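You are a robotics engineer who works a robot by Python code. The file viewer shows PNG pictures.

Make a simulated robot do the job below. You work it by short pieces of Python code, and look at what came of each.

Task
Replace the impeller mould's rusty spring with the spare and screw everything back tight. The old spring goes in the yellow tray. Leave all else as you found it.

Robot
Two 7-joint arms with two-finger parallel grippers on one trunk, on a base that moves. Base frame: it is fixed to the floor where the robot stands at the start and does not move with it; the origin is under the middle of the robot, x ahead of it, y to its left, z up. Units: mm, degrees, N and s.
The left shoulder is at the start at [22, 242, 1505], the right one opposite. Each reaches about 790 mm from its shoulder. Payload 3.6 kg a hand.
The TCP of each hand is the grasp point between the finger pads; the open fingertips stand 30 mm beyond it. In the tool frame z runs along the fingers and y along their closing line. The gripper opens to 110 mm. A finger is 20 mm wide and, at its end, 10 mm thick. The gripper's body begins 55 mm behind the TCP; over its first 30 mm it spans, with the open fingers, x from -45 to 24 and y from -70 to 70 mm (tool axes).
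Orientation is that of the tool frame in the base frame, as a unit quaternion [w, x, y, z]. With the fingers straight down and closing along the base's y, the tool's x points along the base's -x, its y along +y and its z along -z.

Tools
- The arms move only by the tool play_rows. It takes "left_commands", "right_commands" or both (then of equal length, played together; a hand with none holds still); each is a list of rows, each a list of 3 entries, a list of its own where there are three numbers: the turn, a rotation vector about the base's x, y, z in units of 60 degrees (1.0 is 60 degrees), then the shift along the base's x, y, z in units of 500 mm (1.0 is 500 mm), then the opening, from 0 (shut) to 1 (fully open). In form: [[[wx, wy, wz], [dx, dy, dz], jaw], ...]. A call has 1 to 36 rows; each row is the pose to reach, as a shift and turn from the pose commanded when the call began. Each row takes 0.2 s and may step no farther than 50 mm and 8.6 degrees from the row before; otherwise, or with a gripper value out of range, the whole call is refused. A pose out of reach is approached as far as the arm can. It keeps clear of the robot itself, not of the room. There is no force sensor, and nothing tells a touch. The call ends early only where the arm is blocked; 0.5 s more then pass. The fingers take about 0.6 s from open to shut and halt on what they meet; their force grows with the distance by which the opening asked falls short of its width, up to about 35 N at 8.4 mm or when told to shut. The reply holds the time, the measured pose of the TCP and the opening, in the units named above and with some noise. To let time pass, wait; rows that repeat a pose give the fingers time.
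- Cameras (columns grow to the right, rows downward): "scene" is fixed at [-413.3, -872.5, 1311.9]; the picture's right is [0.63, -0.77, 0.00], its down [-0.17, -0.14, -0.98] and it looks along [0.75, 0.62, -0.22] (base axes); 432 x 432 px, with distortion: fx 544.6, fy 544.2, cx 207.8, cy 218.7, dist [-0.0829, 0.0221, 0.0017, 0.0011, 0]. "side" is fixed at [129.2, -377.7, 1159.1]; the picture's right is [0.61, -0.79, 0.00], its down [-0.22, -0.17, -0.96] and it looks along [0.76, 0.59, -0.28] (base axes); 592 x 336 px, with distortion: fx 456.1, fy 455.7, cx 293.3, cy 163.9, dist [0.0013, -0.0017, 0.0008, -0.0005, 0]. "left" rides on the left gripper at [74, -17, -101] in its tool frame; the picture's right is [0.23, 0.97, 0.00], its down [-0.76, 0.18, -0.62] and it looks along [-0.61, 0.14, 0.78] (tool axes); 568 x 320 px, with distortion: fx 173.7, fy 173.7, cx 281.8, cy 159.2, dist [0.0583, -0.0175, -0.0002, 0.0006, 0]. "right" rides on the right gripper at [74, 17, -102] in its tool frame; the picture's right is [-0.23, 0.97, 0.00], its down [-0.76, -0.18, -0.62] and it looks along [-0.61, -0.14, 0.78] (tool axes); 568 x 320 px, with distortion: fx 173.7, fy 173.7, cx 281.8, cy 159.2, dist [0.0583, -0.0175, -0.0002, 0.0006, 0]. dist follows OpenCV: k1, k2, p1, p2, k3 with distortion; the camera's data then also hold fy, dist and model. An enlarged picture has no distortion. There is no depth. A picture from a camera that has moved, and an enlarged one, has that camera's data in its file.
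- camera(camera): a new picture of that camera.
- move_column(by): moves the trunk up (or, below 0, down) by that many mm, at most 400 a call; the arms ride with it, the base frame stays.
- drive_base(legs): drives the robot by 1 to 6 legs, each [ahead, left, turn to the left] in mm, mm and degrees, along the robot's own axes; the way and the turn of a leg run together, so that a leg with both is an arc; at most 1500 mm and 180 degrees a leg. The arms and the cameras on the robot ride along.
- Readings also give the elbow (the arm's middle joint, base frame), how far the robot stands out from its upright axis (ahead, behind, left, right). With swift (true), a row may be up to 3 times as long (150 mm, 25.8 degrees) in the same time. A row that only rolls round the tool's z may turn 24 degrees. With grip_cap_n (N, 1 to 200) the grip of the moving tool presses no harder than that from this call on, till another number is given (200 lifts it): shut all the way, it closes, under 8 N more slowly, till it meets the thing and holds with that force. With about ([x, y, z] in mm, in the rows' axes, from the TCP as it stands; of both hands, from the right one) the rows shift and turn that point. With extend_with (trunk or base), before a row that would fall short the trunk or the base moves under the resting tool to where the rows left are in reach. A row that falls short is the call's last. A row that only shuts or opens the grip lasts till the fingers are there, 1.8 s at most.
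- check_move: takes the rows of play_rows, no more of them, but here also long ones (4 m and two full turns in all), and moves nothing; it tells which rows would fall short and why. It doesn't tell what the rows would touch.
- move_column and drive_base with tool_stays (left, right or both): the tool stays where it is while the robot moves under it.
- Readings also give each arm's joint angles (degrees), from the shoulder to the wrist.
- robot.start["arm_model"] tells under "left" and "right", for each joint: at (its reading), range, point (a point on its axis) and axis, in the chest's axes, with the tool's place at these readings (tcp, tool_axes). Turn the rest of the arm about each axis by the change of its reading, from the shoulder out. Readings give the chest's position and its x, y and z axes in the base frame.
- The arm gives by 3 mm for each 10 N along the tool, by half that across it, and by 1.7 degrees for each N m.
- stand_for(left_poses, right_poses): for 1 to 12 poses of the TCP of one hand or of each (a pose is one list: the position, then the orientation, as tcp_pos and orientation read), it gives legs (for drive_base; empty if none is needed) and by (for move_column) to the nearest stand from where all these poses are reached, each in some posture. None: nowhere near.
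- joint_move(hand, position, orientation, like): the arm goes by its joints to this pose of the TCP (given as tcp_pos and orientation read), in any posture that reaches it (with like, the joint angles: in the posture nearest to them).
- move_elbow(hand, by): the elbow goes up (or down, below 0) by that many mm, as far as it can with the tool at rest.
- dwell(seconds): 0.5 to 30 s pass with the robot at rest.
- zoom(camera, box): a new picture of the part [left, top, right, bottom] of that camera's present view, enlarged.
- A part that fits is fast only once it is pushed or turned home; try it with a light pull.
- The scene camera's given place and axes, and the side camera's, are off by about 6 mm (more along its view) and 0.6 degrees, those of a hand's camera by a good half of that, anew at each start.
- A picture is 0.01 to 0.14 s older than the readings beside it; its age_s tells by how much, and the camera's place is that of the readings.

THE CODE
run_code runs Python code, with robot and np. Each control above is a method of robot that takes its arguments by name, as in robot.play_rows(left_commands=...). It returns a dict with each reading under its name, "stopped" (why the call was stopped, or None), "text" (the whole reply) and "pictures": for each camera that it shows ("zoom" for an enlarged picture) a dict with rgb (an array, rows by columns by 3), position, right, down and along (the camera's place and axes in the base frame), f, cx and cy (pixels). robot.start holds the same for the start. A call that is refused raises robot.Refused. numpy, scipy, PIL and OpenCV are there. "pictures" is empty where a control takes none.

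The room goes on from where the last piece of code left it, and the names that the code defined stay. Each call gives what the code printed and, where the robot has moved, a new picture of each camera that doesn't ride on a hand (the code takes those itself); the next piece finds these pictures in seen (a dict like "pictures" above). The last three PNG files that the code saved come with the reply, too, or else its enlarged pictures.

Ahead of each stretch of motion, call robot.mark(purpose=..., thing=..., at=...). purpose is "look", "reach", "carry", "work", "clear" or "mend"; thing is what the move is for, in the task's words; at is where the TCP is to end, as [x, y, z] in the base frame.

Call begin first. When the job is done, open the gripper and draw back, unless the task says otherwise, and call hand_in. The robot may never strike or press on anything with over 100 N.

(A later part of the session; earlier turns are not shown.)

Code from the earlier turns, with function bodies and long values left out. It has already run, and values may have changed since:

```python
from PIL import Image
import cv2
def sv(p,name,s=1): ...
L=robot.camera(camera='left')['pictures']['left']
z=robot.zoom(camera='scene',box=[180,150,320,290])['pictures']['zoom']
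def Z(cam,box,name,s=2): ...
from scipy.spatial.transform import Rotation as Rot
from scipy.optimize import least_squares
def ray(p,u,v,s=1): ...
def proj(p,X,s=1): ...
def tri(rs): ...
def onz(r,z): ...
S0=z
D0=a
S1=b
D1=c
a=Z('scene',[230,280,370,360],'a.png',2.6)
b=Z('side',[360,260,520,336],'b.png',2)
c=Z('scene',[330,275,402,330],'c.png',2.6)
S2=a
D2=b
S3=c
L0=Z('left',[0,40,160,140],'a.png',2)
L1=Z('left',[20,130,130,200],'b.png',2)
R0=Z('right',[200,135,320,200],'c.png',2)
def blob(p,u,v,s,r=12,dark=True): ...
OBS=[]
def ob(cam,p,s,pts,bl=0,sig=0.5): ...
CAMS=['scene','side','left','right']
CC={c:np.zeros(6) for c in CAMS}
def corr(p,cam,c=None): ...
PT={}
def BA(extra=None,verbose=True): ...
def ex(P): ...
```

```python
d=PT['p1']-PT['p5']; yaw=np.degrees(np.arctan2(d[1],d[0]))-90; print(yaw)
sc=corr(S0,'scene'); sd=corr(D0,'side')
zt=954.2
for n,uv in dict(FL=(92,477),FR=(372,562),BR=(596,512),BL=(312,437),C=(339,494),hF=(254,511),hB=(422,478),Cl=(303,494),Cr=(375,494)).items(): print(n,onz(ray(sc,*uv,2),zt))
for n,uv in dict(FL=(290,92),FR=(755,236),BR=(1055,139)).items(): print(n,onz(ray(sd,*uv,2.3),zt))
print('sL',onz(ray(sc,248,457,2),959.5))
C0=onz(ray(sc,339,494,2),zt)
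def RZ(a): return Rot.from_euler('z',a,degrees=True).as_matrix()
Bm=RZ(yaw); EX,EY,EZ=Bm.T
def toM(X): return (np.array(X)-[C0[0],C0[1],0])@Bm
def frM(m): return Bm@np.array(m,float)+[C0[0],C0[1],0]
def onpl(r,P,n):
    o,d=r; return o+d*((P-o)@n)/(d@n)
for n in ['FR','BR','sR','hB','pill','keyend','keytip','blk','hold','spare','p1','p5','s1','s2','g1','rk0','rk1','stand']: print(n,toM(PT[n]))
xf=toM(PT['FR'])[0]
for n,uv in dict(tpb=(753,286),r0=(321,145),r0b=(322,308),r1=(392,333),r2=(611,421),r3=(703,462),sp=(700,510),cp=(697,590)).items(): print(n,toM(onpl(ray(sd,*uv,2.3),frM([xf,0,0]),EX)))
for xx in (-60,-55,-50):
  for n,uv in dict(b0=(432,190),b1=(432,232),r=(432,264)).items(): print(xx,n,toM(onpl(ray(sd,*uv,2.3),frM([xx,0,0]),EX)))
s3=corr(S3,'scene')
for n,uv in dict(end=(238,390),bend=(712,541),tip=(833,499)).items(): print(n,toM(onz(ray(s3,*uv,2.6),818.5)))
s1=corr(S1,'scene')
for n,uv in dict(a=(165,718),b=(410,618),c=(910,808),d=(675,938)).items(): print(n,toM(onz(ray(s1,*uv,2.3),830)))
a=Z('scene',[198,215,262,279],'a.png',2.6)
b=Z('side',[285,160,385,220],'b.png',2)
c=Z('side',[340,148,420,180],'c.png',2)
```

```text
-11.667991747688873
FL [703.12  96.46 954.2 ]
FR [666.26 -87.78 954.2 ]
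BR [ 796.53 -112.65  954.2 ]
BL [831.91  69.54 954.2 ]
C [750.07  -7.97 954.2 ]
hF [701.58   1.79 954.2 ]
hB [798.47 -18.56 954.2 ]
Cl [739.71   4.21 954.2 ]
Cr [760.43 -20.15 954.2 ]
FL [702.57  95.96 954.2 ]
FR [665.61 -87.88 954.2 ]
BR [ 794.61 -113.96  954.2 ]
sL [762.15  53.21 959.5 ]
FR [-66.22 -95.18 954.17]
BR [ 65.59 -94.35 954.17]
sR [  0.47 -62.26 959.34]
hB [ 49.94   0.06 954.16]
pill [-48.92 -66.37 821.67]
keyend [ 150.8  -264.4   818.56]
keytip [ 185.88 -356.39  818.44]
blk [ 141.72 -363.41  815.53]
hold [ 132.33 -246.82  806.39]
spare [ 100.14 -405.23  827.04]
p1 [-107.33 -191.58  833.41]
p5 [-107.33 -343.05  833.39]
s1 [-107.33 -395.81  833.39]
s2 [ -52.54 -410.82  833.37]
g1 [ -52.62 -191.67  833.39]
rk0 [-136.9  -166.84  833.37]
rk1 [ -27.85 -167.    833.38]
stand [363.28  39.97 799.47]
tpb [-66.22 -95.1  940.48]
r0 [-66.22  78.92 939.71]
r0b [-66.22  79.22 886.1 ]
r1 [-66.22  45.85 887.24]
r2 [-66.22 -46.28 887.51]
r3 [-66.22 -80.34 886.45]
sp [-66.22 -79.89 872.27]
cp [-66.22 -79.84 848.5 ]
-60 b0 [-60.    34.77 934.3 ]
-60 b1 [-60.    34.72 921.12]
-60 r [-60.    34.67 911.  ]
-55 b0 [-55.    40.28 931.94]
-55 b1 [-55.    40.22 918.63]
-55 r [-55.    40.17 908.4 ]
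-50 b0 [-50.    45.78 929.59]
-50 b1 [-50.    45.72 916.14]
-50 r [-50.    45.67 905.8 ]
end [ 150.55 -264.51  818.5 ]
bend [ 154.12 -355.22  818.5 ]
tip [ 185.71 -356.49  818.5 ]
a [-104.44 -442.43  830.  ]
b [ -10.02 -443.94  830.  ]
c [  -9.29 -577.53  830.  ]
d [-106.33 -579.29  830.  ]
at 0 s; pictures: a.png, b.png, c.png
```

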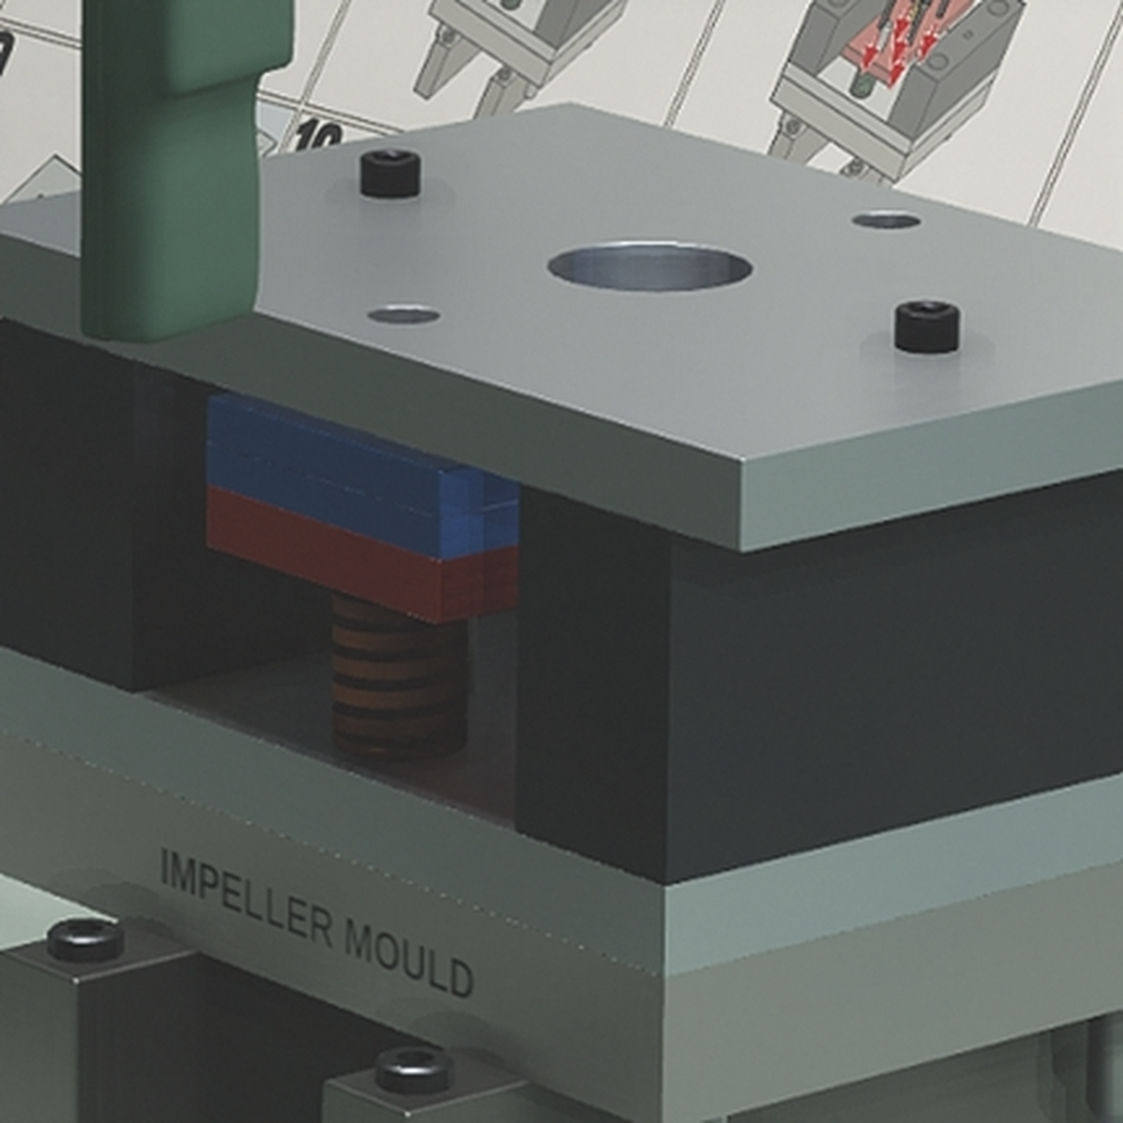

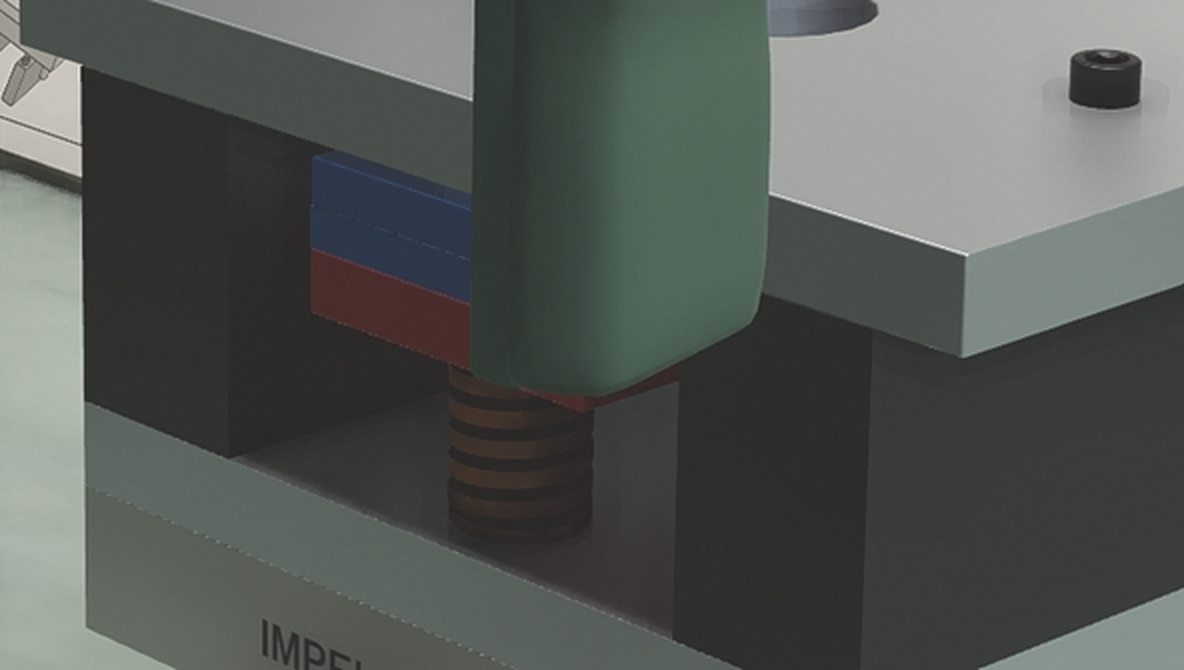

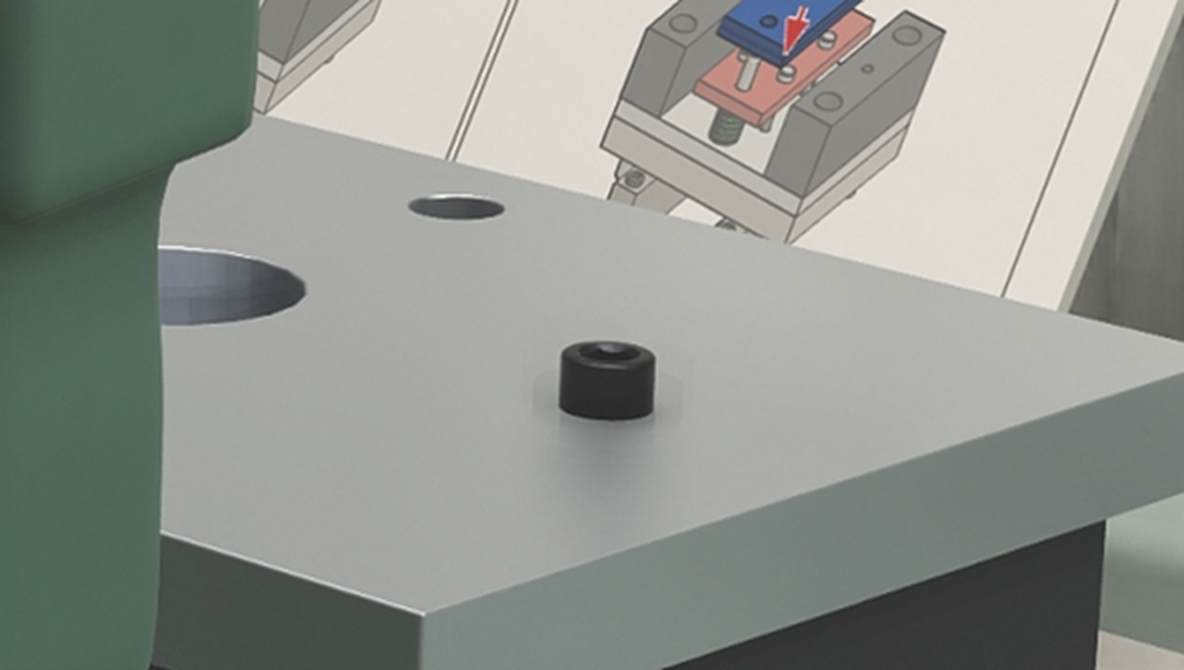

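```python
a=Z('scene',[0,180,252,432],'a.png',2.3)
b=Z('right',[120,0,520,160],'b.png',2)
s2=corr(S2,'scene')
print('edge',toM(onz(ray(s2,0,557,2.6),800)),toM(onz(ray(s2,1120,1085,2.6),800)))
def full(p):
    q=dict(p); K=np.array([[p['f'],0,p['cx']],[0,p['fy'],p['cy']],[0,0,1]])
    return K,np.array(p['dist'],float)
def rayd(p,cam,u,v):
    K,dist=full(p); xy=cv2.undistortPoints(np.array([[[u,v]]],float),K,dist)[0,0]
    return ray(corr(p,cam),xy[0]*p['f']+p['cx'],xy[1]*p['f']+p['cy'])
P=robot.start['pictures']
for uv in [(124,184),(268,154),(443,194),(290,334)]: print(uv,toM(onz(rayd(P['side'],'side',*uv),800)))
print('sheet',toM(onz(ray(sd,203,160,2.3),801)))
def quat(Rm):
    q=Rot.from_matrix(Rm).as_quat(); return [float(q[3]),float(q[0]),float(q[1]),float(q[2])]
def mat(q): return Rot.from_quat([q[1],q[2],q[3],q[0]]).as_matrix()
DOWN=np.array([[-1,0,0],[0,1,0],[0,0,-1.]])
def dn(a): return RZ(yaw+a)@DOWN
def pose(m,Rm): return [float(x) for x in frM(m)]+quat(Rm)
for nm,kw in dict(key=dict(right_poses=[pose([152,-295,842],dn(90))]),both=dict(right_poses=[pose([152,-295,842],dn(90)),pose([0,-63,985],dn(0)),pose([-57,-510,860],dn(0))],left_poses=[pose([0,-63,985],dn(0)),pose([0,63,1080],dn(0))])).items():
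    try: print(nm,robot.stand_for(**kw)['text'])
    except Exception as e: print(e)
```

```text
edge [-174.9  -183.35  800.  ] [-170.21 -566.86  800.  ]
(124, 184) [-170.2   594.29  800.  ]
(268, 154) [268.53 585.26 800.  ]
(443, 194) [353.56  36.95 800.  ]
(290, 334) [-232.14 -119.44  800.  ]
sheet [171.22 457.22 801.  ]
key legs: [[225.0, 0.0, 0.0]]
by: -500.0
both legs: [[300.0, 0.0, 0.0]]
by: -400.0
at 0 s; pictures: scene, side, a.png, b.png
```

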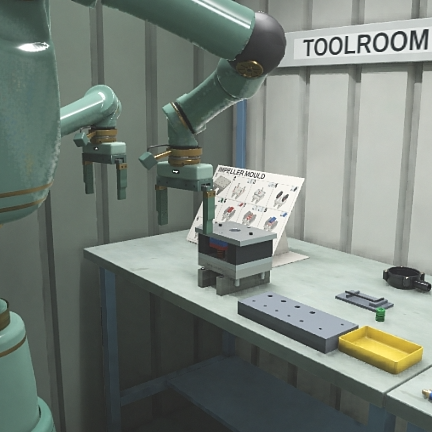

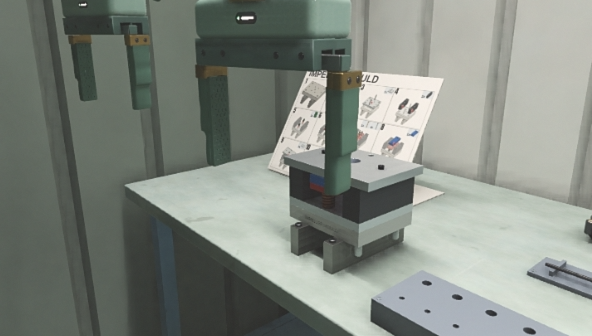

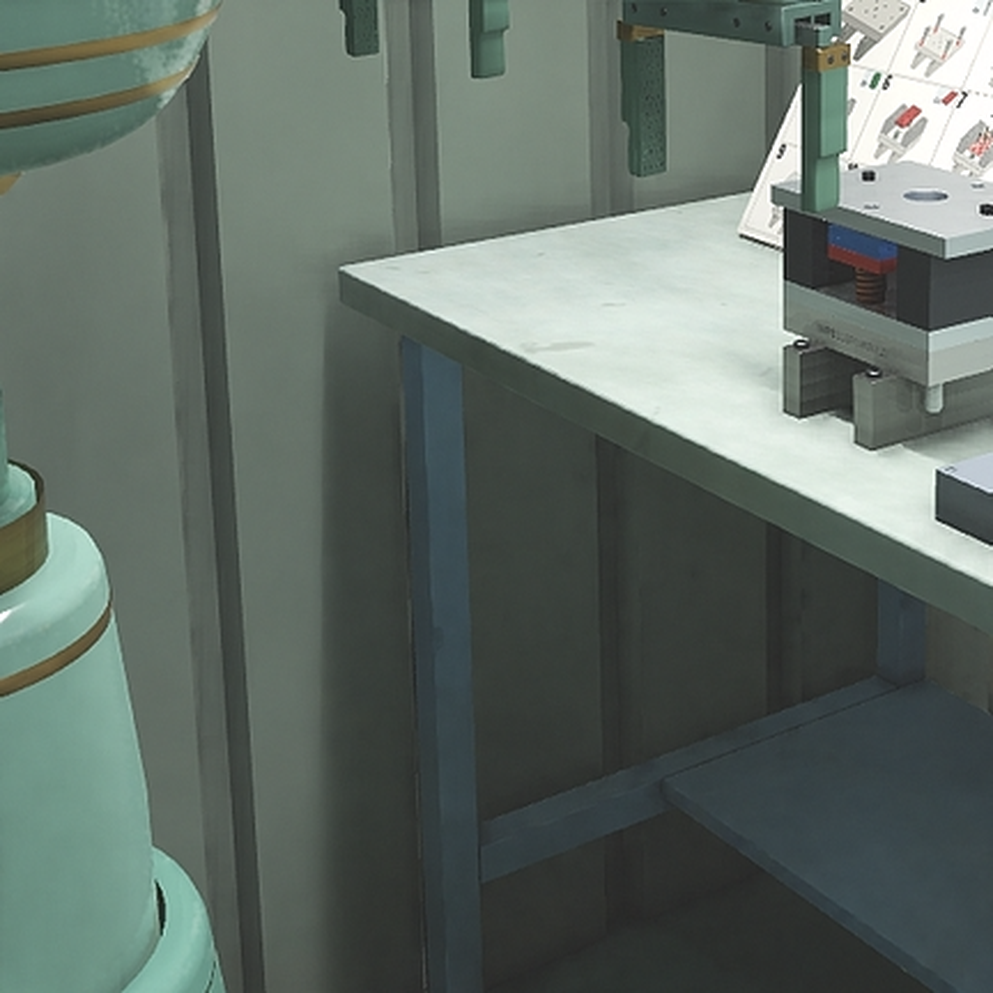

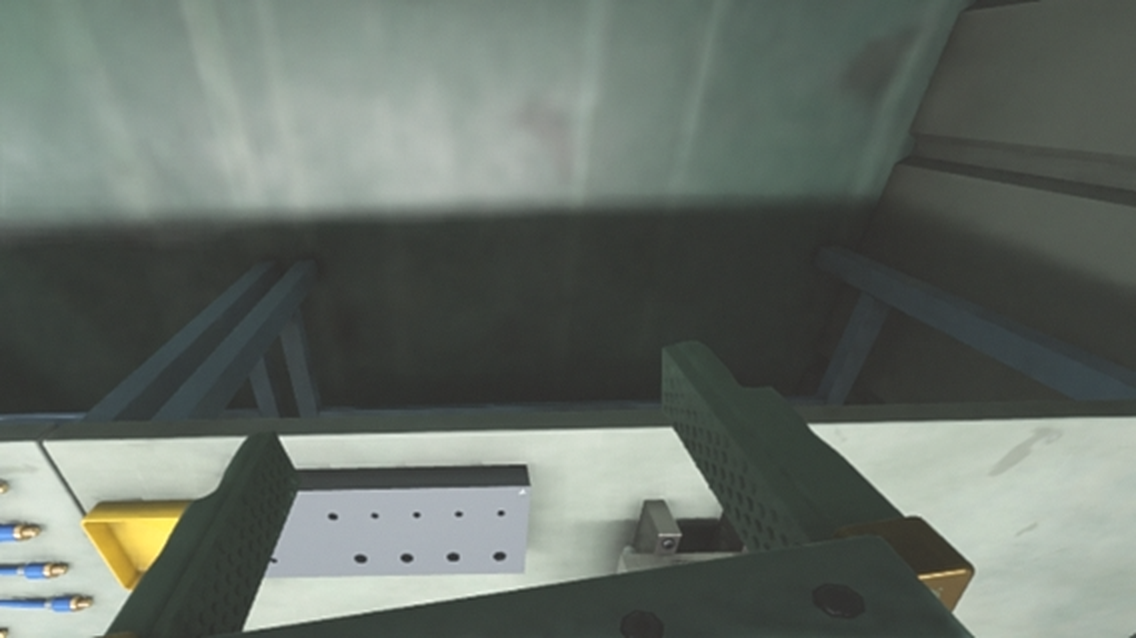

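```python
for uv in [(62,60),(58,150),(55,185),(45,205),(20,220),(2,290),(12,310),(28,330),(38,395),(55,430)]:
    o,d=rayd(P['scene'],'scene',*uv); t=-(o[:2]@d[:2])/(d[:2]@d[:2]); X=o+t*d; print(uv,X,np.hypot(*X[:2]).round())
AM=robot.start['arm_model']
def rotm(a,t):
    K=np.array([[0,-a[2],a[1]],[a[2],0,-a[0]],[-a[1],a[0],0]]); return np.eye(3)+np.sin(t)*K+(1-np.cos(t))*K@K
AMn={h:dict(at=np.array(m['at']),pt=np.array(m['point']),ax=np.array(m['axis'])/np.linalg.norm(m['axis'],axis=1)[:,None],tcp=np.array(m['tcp']),R=np.array(m['tool_axes']).T,rg=np.array(m['range'])) for h,m in AM.items()}
def fk(h,q):
    m=AMn[h]; Rr=np.eye(3); t=np.zeros(3); pts=[];axs=[]
    for i in range(7):
        p=Rr@m['pt'][i]+t; a=Rr@m['ax'][i]; pts.append(p); axs.append(a)
        Q=rotm(a,np.radians(q[i]-m['at'][i])); Rr=Q@Rr; t=Q@(t-p)+p
    return Rr@m['tcp']+t,Rr@m['R'],np.array(pts),np.array(axs)
def ik(h,p,Rm,q0,it=60,cen=0.0):
    q=np.array(q0,float); rg=AMn[h]['rg']
    for k in range(it):
        x,Rr,pts,axs=fk(h,q)
        e=np.r_[p-x,200*Rot.from_matrix(Rm@Rr.T).as_rotvec()]
        J=np.r_[np.cross(axs,x-pts).T,200*axs.T]
        Ji=J.T@np.linalg.inv(J@J.T+25*np.eye(6))
        dq=np.degrees(Ji@e)
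        if cen and k<it-15:
            u=(q-rg.mean(1))/(np.ptp(rg,axis=1)/2); g=-u**5*cen
            dq+=(np.eye(7)-Ji@J)@g
        n=np.abs(dq).max()
        if n>15: dq*=15/n
        q=np.clip(q+dq,rg[:,0]+1,rg[:,1]-1)
        if np.linalg.norm(e)<.05 and not cen: break
    return q,np.linalg.norm(e)
def chest(st):
    return frM([st[0],st[1],st[3]]),RZ(yaw+st[2])
def iks(h,st,m,Rm,q0,**k):
    c,Rc=chest(st); return ik(h,Rc.T@(frM(m)-c),Rc.T@Rm,q0,**k)
print(toM([0,0,0]))
q0={h:AMn[h]['at'] for h in AMn}
for st in [(-420,-130,0,1280),(-400,-130,0,1280),(-400,-150,0,1250),(-400,-100,0,1250)]:
    print(st)
    for h,n,m,a in [('right','key',[152,-295,842],90),('right','key',[152,-295,842],-90),('right','spare',[100,-405,840],0),('right','tray',[-57,-510,850],0),('right','s1',[-107,-396,920],0),('right','sR',[0,-63,985],0),('right','sL',[0,63,985],0),('right','sLup',[0,63,1085],0),('right','spring',[-50,0,925],0),('left','sR',[0,-63,1000],0),('left','sL',[0,63,1085],0),('left','p2',[-107,-229,920],0),('left','plate',[-40,260,830],0)]:
        q,e=iks(h,st,m,dn(a),q0[h],cen=10); print(' ',h,n,q.round(),round(e,1))
```

```text
(62, 60) [ 143.83 -103.23 1370.73] 177.0
(58, 150) [ 134.46  -93.69 1223.37] 164.0
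(55, 185) [ 128.62  -88.01 1163.83] 156.0
(45, 205) [ 114.79  -75.29 1129.54] 137.0
(20, 220) [  81.01  -48.04 1105.03] 94.0
(2, 290) [ 48.31 -26.03 981.88] 55.0
(12, 310) [ 59.92 -33.4  942.92] 69.0
(28, 330) [ 80.01 -47.31 902.  ] 93.0
(38, 395) [ 86.12 -51.85 770.11] 101.0
(55, 430) [106.07 -67.76 692.39] 126.0
[-736.18 -143.89    0.  ]
(-420, -130, 0, 1280)
  right key [  68.   -1. -112.   13.  -94.   74. -171.] 366.3
  right key [  66.   -3. -101.    9. -105.   77.  -99.] 10.9
  right spare [  72.   28. -110.   54. -105.   68. -170.] 0.0
  right tray [  71.   63. -112.   97. -123.   63. -156.] 0.0
  right s1 [  78.   60. -112.  123. -136.   79. -134.] 0.0
  right sR [  89.   -4. -109.   73. -110.   85. -128.] 0.0
  right sL [  79.  -22. -101.   32. -119.   95. -144.] 104.4
  right sLup [  94.  -22.  -99.   38. -112.  103. -146.] 78.9
  right spring [  79.  -15. -110.   65. -117.   83. -121.] 0.0
  left sR [  27.  -22.    6.  101.   30. -163.   64.] 166.3
  left sL [  51.  -22.   35.  117.    0. -163.   27.] 227.6
  left p2 [  47.   -6.  -76.   85.   89. -126.  126.] 0.0
  left plate [  10.   36.  -13.   89.   74. -112.   46.] 0.0
(-400, -130, 0, 1280)
  right key [  73.    7. -119.   33.  -92.   69. -171.] 319.9
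  right key [  68.    8. -101.   32. -112.   76.  -85.] 0.0
  right spare [  73.   32. -112.   63. -107.   66. -165.] 0.0
  right tray [  69.   66. -111.  101. -126.   63. -154.] 0.0
  right s1 [  76.   62. -111.  126. -139.   80. -132.] 0.0
  right sR [  89.   -3. -109.   79. -111.   84. -123.] 0.0
  right sL [  80.  -22. -102.   41. -119.   95. -138.] 75.4
  right sLup [  95.  -22. -100.   46. -110.  102. -139.] 54.5
  right spring [  79.  -14. -110.   70. -118.   83. -117.] 0.0
  left sR [  23.  -22.    5.  106.   26. -163.   61.] 183.5
  left sL [  49.  -22.   33.  122.   -2. -163.   24.] 238.1
  left p2 [  30.  -11.  -61.   89.   82. -146.  128.] 0.0
  left plate [   6.   39.  -12.   94.   75. -111.   48.] 0.0
(-400, -150, 0, 1250)
  right key [  78.    7. -121.   41.  -92.   70. -171.] 301.4
  right key [  72.    9. -102.   40. -113.   79.  -79.] 0.0
  right spare [  77.   32. -112.   69. -109.   69. -161.] 0.0
  right tray [  73.   67. -110.  107. -128.   69. -152.] 0.0
  right s1 [  82.   60. -112.  130. -137.   84. -130.] 0.0
  right sR [  92.   -6. -107.   76. -109.   87. -125.] 0.0
  right sL [  83.  -22. -100.   37. -119.   98. -141.] 114.6
  right sLup [  98.  -22.  -98.   39. -110.  106. -144.] 101.6
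  right spring [  82.  -17. -108.   68. -116.   86. -118.] 0.0
  left sR [  29.  -22.   11.  113.   12. -163.   49.] 240.3
  left sL [  57.  -22.   39.  123.   -8. -163.   18.] 233.6
  left p2 [   5.  -22.  -35.   98.   50. -163.  104.] 85.5
  left plate [   7.   45.  -13.   96.   82. -112.   50.] 0.0
(-400, -100, 0, 1250)
  right key [  79.   14. -121.   45.  -92.   69. -171.] 309.7
  right key [  72.   16. -101.   45. -113.   78.  -82.] 0.0
  right spare [  77.   37. -112.   67. -107.   69. -167.] 0.0
  right tray [  72.   72. -108.  103. -124.   67. -162.] 0.0
  right s1 [  78.   70. -108.  129. -136.   84. -141.] 0.0
  right sR [  94.    3. -109.   86. -110.   85. -123.] 0.0
  right sL [  88.  -21. -105.   54. -110.   92. -132.] 0.0
  right sLup [ 101.  -20. -102.   57. -103.  100. -136.] 0.0
  right spring [  85.   -8. -110.   81. -116.   83. -114.] 0.0
  left sR [  27.  -22.    5.  109.   13. -163.   57.] 258.7
  left sL [  53.  -22.   29.  124.  -11. -163.   26.] 283.3
  left p2 [  18.  -22.  -47.   86.   69. -163.  124.] 56.7
  left plate [   9.   43.  -20.  101.   82. -114.   60.] 0.0
at 0 s; pictures: none, as the robot has not moved
```

```python
def ik2(h,p,Rm,q0,w=0.02):
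    rg=AMn[h]['rg']; q0=np.clip(np.array(q0,float),rg[:,0]+2,rg[:,1]-2)
    def f(q):
        x,Rr,pts,axs=fk(h,q); u=(q-rg.mean(1))/(np.ptp(rg,axis=1)/2)
        return np.r_[p-x,200*Rot.from_matrix(Rm@Rr.T).as_rotvec(),w*(q-q0),1.0*u**6]
    s=least_squares(f,q0,bounds=(rg[:,0]+1,rg[:,1]-1),max_nfev=60)
    return s.x,np.linalg.norm(s.fun[:6])
def iks(h,st,m,Rm,q0):
    c,Rc=chest(st); return ik2(h,Rc.T@(frM(m)-c),Rc.T@Rm,q0)
qn={'right':np.array([80,20,-108,85,-115,82,-120.]),'left':np.array([80,20,-108,85,115,-82,120.])}
print(fk('right',qn['right'])[:2],fk('left',qn['left'])[:2])
def RM(ax,a): return Bm@Rot.from_euler(ax,a,degrees=True).as_matrix()@Bm.T
for st in [(-390,-60,0,1270),(-380,-40,0,1280)]:
    print(st)
    for h,n,m,Rm in [('right','key',[152,-295,842],dn(-90)),('right','spare',[100,-405,840],dn(0)),('right','spare',[100,-405,840],dn(-90)),('right','tray',[-57,-510,850],dn(0)),('right','s1',[-107,-396,920],dn(0)),('right','sR',[0,-63,985],dn(0)),('right','sL',[0,63,985],dn(0)),('right','sLup',[0,63,1085],dn(0)),('right','spring',[-50,0,925],dn(0)),('right','plate',[52,-240,830],dn(-90)),
      ('right','ho45',[20,-170,1080],RM('x',45)@dn(-180)),('right','ho60',[20,-170,1080],RM('x',60)@dn(-180)),('right','ho90',[20,-170,1080],RM('x',90)@dn(-180)),
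      ('left','ho45',[-20,-140,1080],RM('x',-45)@dn(0)),('left','ho30',[-20,-140,1080],RM('x',-30)@dn(0)),('left','ho0',[-20,-140,1080],dn(0)),
      ('left','sR',[35,-63,1010],dn(0)),('left','sL',[35,63,1010],dn(0)),('left','sL',[-35,63,1010],dn(180)),('left','stack',[0,0,1050],dn(0)),('left','p1',[-107,-192,920],dn(0)),('left','plate',[-40,260,830],dn(90))]:
        q,e=iks(h,st,m,Rm,qn[h]); print(' ',h,n,q.round(),round(e,1))
rs=[robot.camera(camera='left') for i in range(8)]
print(np.std([r['left_tcp_pos'] for r in rs],0),np.std([r['left_orientation'] for r in rs],0)*115,np.std([r['pictures']['left']['position'] for r in rs],0),rs[-1]['time'])
print(rs[-1]['text'])
for r in rs[:4]: print(r['left_tcp_pos'],r['left_orientation'],r['pictures']['left']['position'],r['pictures']['left']['right'].tolist())
```

```text
(array([ 421.66,  -82.21, -361.3 ]), array([[-0.95,  0.31, -0.11],
       [ 0.3 ,  0.95,  0.02],
       [ 0.11, -0.01, -0.99]])) (array([ 413.28,   78.47, -360.11]), array([[-0.84, -0.53, -0.15],
       [-0.53,  0.85, -0.04],
       [ 0.15,  0.04, -0.99]]))
(-390, -60, 0, 1270)
  right key [  69.   21. -101.   46. -113.   75.  -84.] 0.0
  right spare [  78.   39. -119.   65.  -99.   62. -171.] 0.1
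  right spare [  69.   42. -101.   65. -114.   71.  -84.] 0.0
  right tray [  77.   73. -119.   97. -117.   58. -166.] 0.0
  right s1 [  82.   75. -116.  127. -135.   76. -144.] 0.0
  right sR [  90.   11. -107.   94. -117.   87. -122.] 0.0
  right sL [  86.  -12. -104.   69. -115.   91. -126.] 0.0
  right sLup [  98.  -11.  -99.   72. -109.   99. -129.] 0.0
  right spring [  81.   -0. -109.   90. -123.   84. -111.] 0.0
  right plate [  66.   31. -101.   81. -130.   76.  -55.] 0.0
  right ho45 [ 77.  52. -84. 109. -86.  61.  30.] 0.0
  right ho60 [ 83.  55. -99. 107. -53.  44.   7.] 0.0
  right ho90 [ 63.  54. -89.  98. -15.  54. -40.] 0.0
  left ho45 [ 76.  23. -84. 108.  99. -58.  97.] 0.0
  left ho30 [ 85.  16. -89. 103. 107. -71. 106.] 0.0
  left ho0 [ 98.  -2. -99.  87. 128. -98. 117.] 0.0
  left sR [  89.    9. -102.   86.  118.  -93.  105.] 0.0
  left sL [  90.   31. -102.  101.  115.  -93.   98.] 0.0
  left sL [ 108.   36. -146.  112.  163.  -13.  171.] 156.8
  left stack [  95.   23. -102.  104.  121.  -95.  110.] 0.0
  left p1 [  76.  -13. -107.   84.  104.  -90.  127.] 0.0
  left plate [  67.   58. -109.  102.   85.  -66.  162.] 0.0
(-380, -40, 0, 1280)
  right key [  68.   25. -100.   49. -113.   74.  -83.] 0.0
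  right spare [  81.   39. -128.   65.  -91.   55. -171.] 1.7
  right spare [  67.   44. -101.   65. -113.   69.  -85.] 0.0
  right tray [  75.   74. -119.   95. -115.   55. -169.] 0.0
  right s1 [  80.   79. -116.  126. -135.   74. -147.] 0.0
  right sR [  89.   15. -108.   99. -119.   86. -120.] 0.0
  right sL [  86.   -8. -105.   76. -116.   89. -122.] 0.0
  right sLup [  98.   -6. -100.   80. -110.   97. -125.] 0.0
  right spring [  80.    3. -110.   94. -126.   83. -109.] 0.0
  right plate [  65.   34. -101.   83. -130.   75.  -56.] 0.0
  right ho45 [ 79.  56. -88. 111. -83.  59.  27.] 0.0
  right ho60 [  82.   59. -100.  108.  -52.   45.    4.] 0.0
  right ho90 [ 63.  57. -92.  98. -14.  57. -44.] 0.0
  left ho45 [ 75.  20. -86. 107.  95. -57. 100.] 0.0
  left ho30 [ 84.  13. -90. 102. 104. -70. 109.] 0.0
  left ho0 [ 96.  -5. -99.  85. 127. -98. 119.] 0.0
  left sR [  88.    6. -102.   85.  117.  -93.  107.] 0.0
  left sL [  89.   28. -103.  101.  114.  -92.  101.] 0.0
  left sL [ 107.   33. -146.  115.  163.   -6.  171.] 155.0
  left stack [  94.   19. -103.  104.  120.  -94.  112.] 0.0
  left p1 [  72.  -16. -106.   80.  102.  -91.  127.] 0.0
  left plate [  64.   56. -107.  104.   81.  -68.  166.] 0.0
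Traceback (most recent call last):
  File "code10", line 22, in <module>
    print(np.std([r['left_tcp_pos'] for r in rs],0),np.std([r['left_orientation'] for r in rs],0)*115,np.std([r['pictures']['left']['position'] for r in rs],0),rs[-1]['time'])
                  ~^^^^^^^^^^^^^^^^
KeyError: 'left_tcp_pos'
at 0 s; pictures: none, as the robot has not moved
```

```python
print(rs[-1]['text'], rs[-1].keys())
for r in rs[:5]: print(r['pictures']['left']['position'],r['pictures']['left']['right'].tolist(),r['pictures']['left']['along'].tolist())
print(robot.start['text'])
r=robot.check_move(right_commands=[[[0,0,0],[0,0,0.01],1]])
print(r)
a=Z('side',[170,20,380,200],'a.png',2)
b=Z('side',[50,0,170,120],'b.png',2)
c=Z('scene',[70,90,230,250],'c.png',2.5)
```

```text
taken dict_keys(['stopped', 'text', 'taken', 'pictures'])
[ 362.5  133.8 1204.4] [-0.2281, 0.9736, 0.0004] [0.6055, 0.1421, -0.783]
[ 362.5  133.8 1204.4] [-0.2281, 0.9736, 0.0004] [0.6055, 0.1421, -0.783]
[ 362.5  133.8 1204.4] [-0.2281, 0.9736, 0.0004] [0.6055, 0.1421, -0.783]
[ 362.5  133.8 1204.4] [-0.2281, 0.9736, 0.0004] [0.6055, 0.1421, -0.783]
[ 362.5  133.8 1204.4] [-0.2281, 0.9736, 0.0004] [0.6055, 0.1421, -0.783]
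time: 0.0
left_tcp_pos: [434.7, 151.3, 1103.7]
left_orientation: [-0.001, 0.0, 1.0, 0.0]
left_width: 109.9
left_joint angles: [20.6, -8.6, -6.8, 88.1, 48.6, -140.9, 62.1]
left_elbow: [154.1, 188.7, 1225.4]
right_tcp_pos: [379.0, -156.6, 1081.4]
right_orientation: [0.0, -0.001, 1.0, 0.0]
right_width: 110.2
right_joint angles: [66.4, 35.0, -102.3, 98.7, -138.1, 81.1, -132.5]
right_elbow: [269.2, -399.0, 1389.4]
trunk travel left (down, up): [-618.0, 145.0]
robot x, y, heading: [-1.1, 1.5, 0.1]
stands out: [493.0, 270.0, 302.0, 467.0]
chest position: [2.5, 0.7, 1505.3]
chest axes: [[1.0, 0.0, -0.0056], [0.0, 1.0, 0.0001], [0.0056, -0.0001, 1.0]]
{'stopped': None, 'text': 'every row is in reach', 'every row is in reach': '', 'pictures': {}}
at 0 s; pictures: scene, side, a.png, b.png, c.png
```

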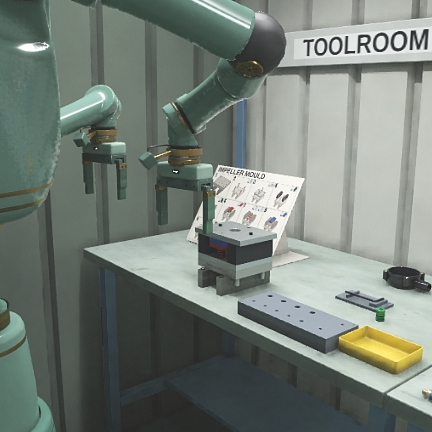

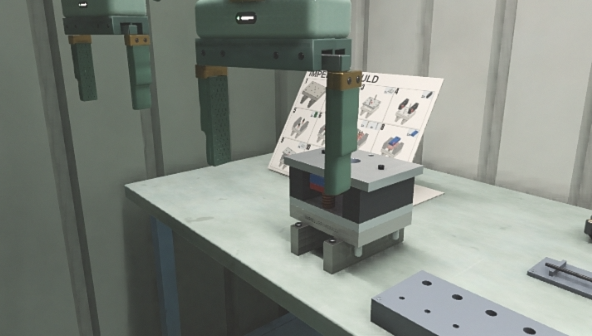

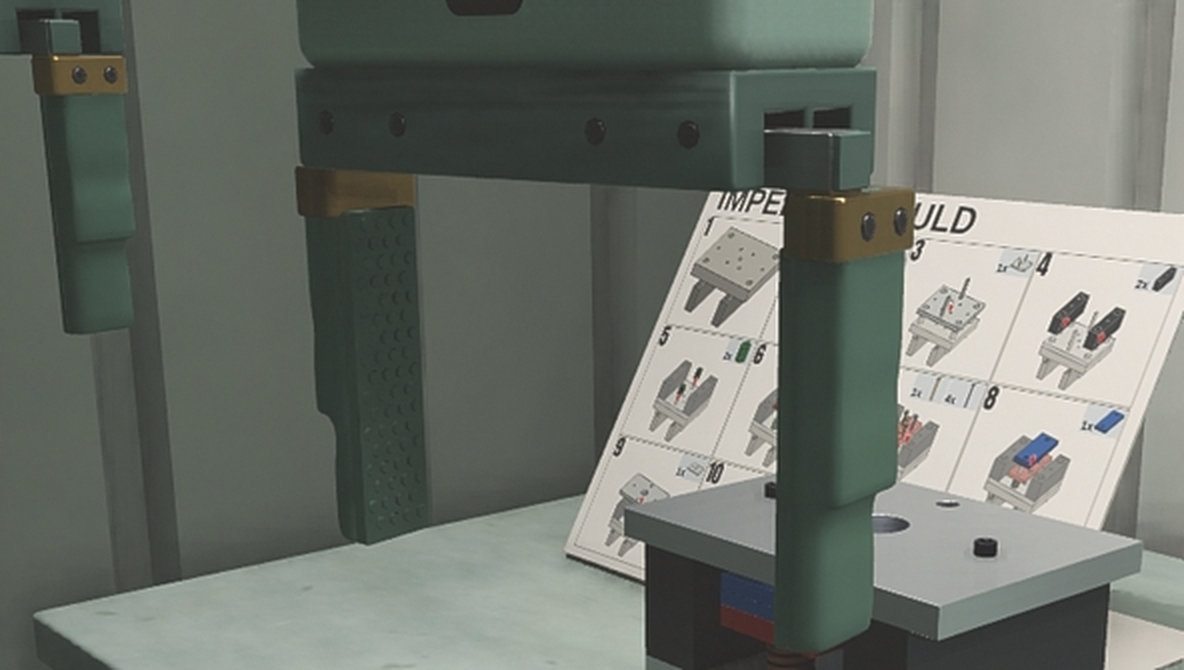

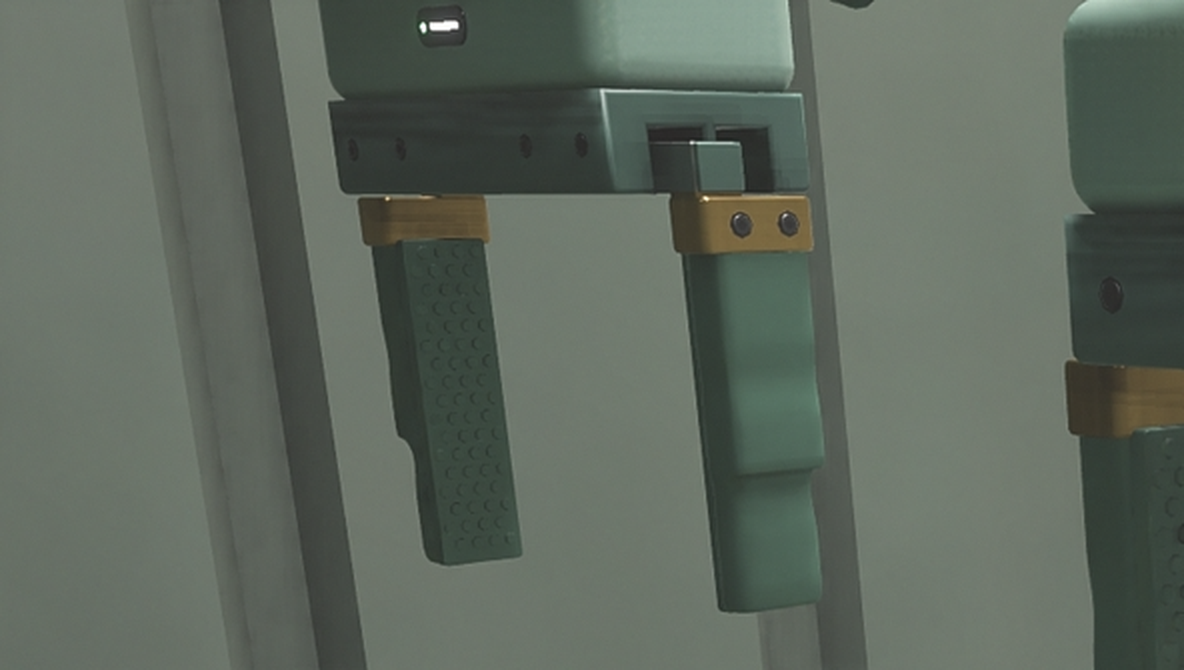

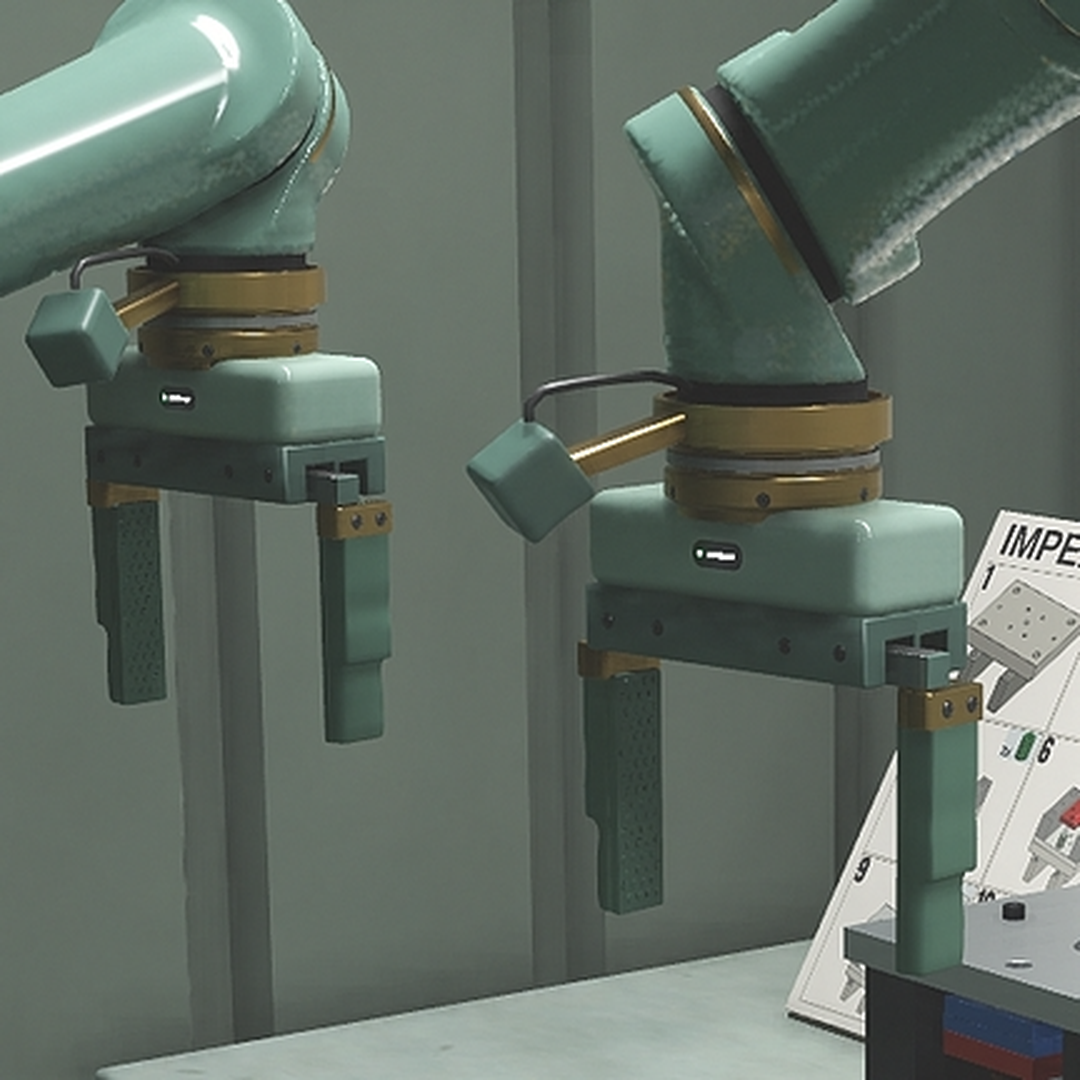

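```python
S4,S5,D4=c,b,a
ST=robot.start
def tcp(h,r=None):
    r=r or ST; return np.array(r[h+'_tcp_pos'],float),mat(r[h+'_orientation'])
def pads(h,r=None,w=None):
    r=r or ST; p,Rm=tcp(h,r); w=(r[h+'_width'] if w is None else w)/2
    return [np.array([[x,s*w,z] for x,z in [(-10,-30),(-10,30),(10,30),(10,-30)]])@Rm.T+p for s in(-1,1)]
def draw(p,cam,polys,name,s=2,gain=1,cols=None,crop=None):
    q=corr(p,cam); im=cv2.resize(p['rgb'],None,fx=s,fy=s,interpolation=cv2.INTER_CUBIC)
    if gain!=1: im=(255*(im/255.)**(1/gain)).astype(np.uint8)
    im=np.ascontiguousarray(im)
    for i,pl in enumerate(polys):
        uv=proj(q,pl,s); col=(cols[i] if cols else (255,0,0))
        if np.abs(uv).max()>2e4: continue
        if len(uv)==1: cv2.drawMarker(im,tuple(int(round(x)) for x in uv[0]),col,cv2.MARKER_CROSS,9,1)
        else: cv2.polylines(im,[np.round(uv*16).astype(np.int32)],False,col,1,cv2.LINE_AA,4)
    if name: Image.fromarray(im).save(name)
    return im
def zat(cam,X,half,r=None):
    p=robot.camera(camera=cam)['pictures'][cam]; q=corr(p,cam); K,dist=full(p)
    Xc=np.stack([q['right'],q['down'],q['along']])@(np.array(X)-q['position'])
    uv=cv2.projectPoints(Xc[None],np.zeros(3),np.zeros(3),K,dist)[0][0,0]
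    H,W=p['rgb'].shape[:2]; hw=half; hh=half*H/W
    u=np.clip(uv[0],hw,W-hw); v=np.clip(uv[1],hh,H-hh)
    return robot.zoom(camera=cam,box=[int(u-hw),int(v-hh),int(u+hw),int(v+hh)])['pictures']['zoom']
FZ={}
ims=[]
for h in('left','right'):
    row=[]
    for k in (0,1):
        pd=pads(h)[k]; FZ[h,k]=zat(h,pd[1:3].mean(0),48); row.append(draw(FZ[h,k],h,[pd],None,1.5,1.6))
    ims.append(np.hstack(row))
Image.fromarray(np.vstack(ims)).save('a.png')
draw(D4,'side',pads('left')+pads('right'),'b.png',2,1.3)
draw(S4,'scene',pads('left')+pads('right'),'c.png',2.5,1.3);
```

```text
at 0 s; pictures: a.png, b.png, c.png
```

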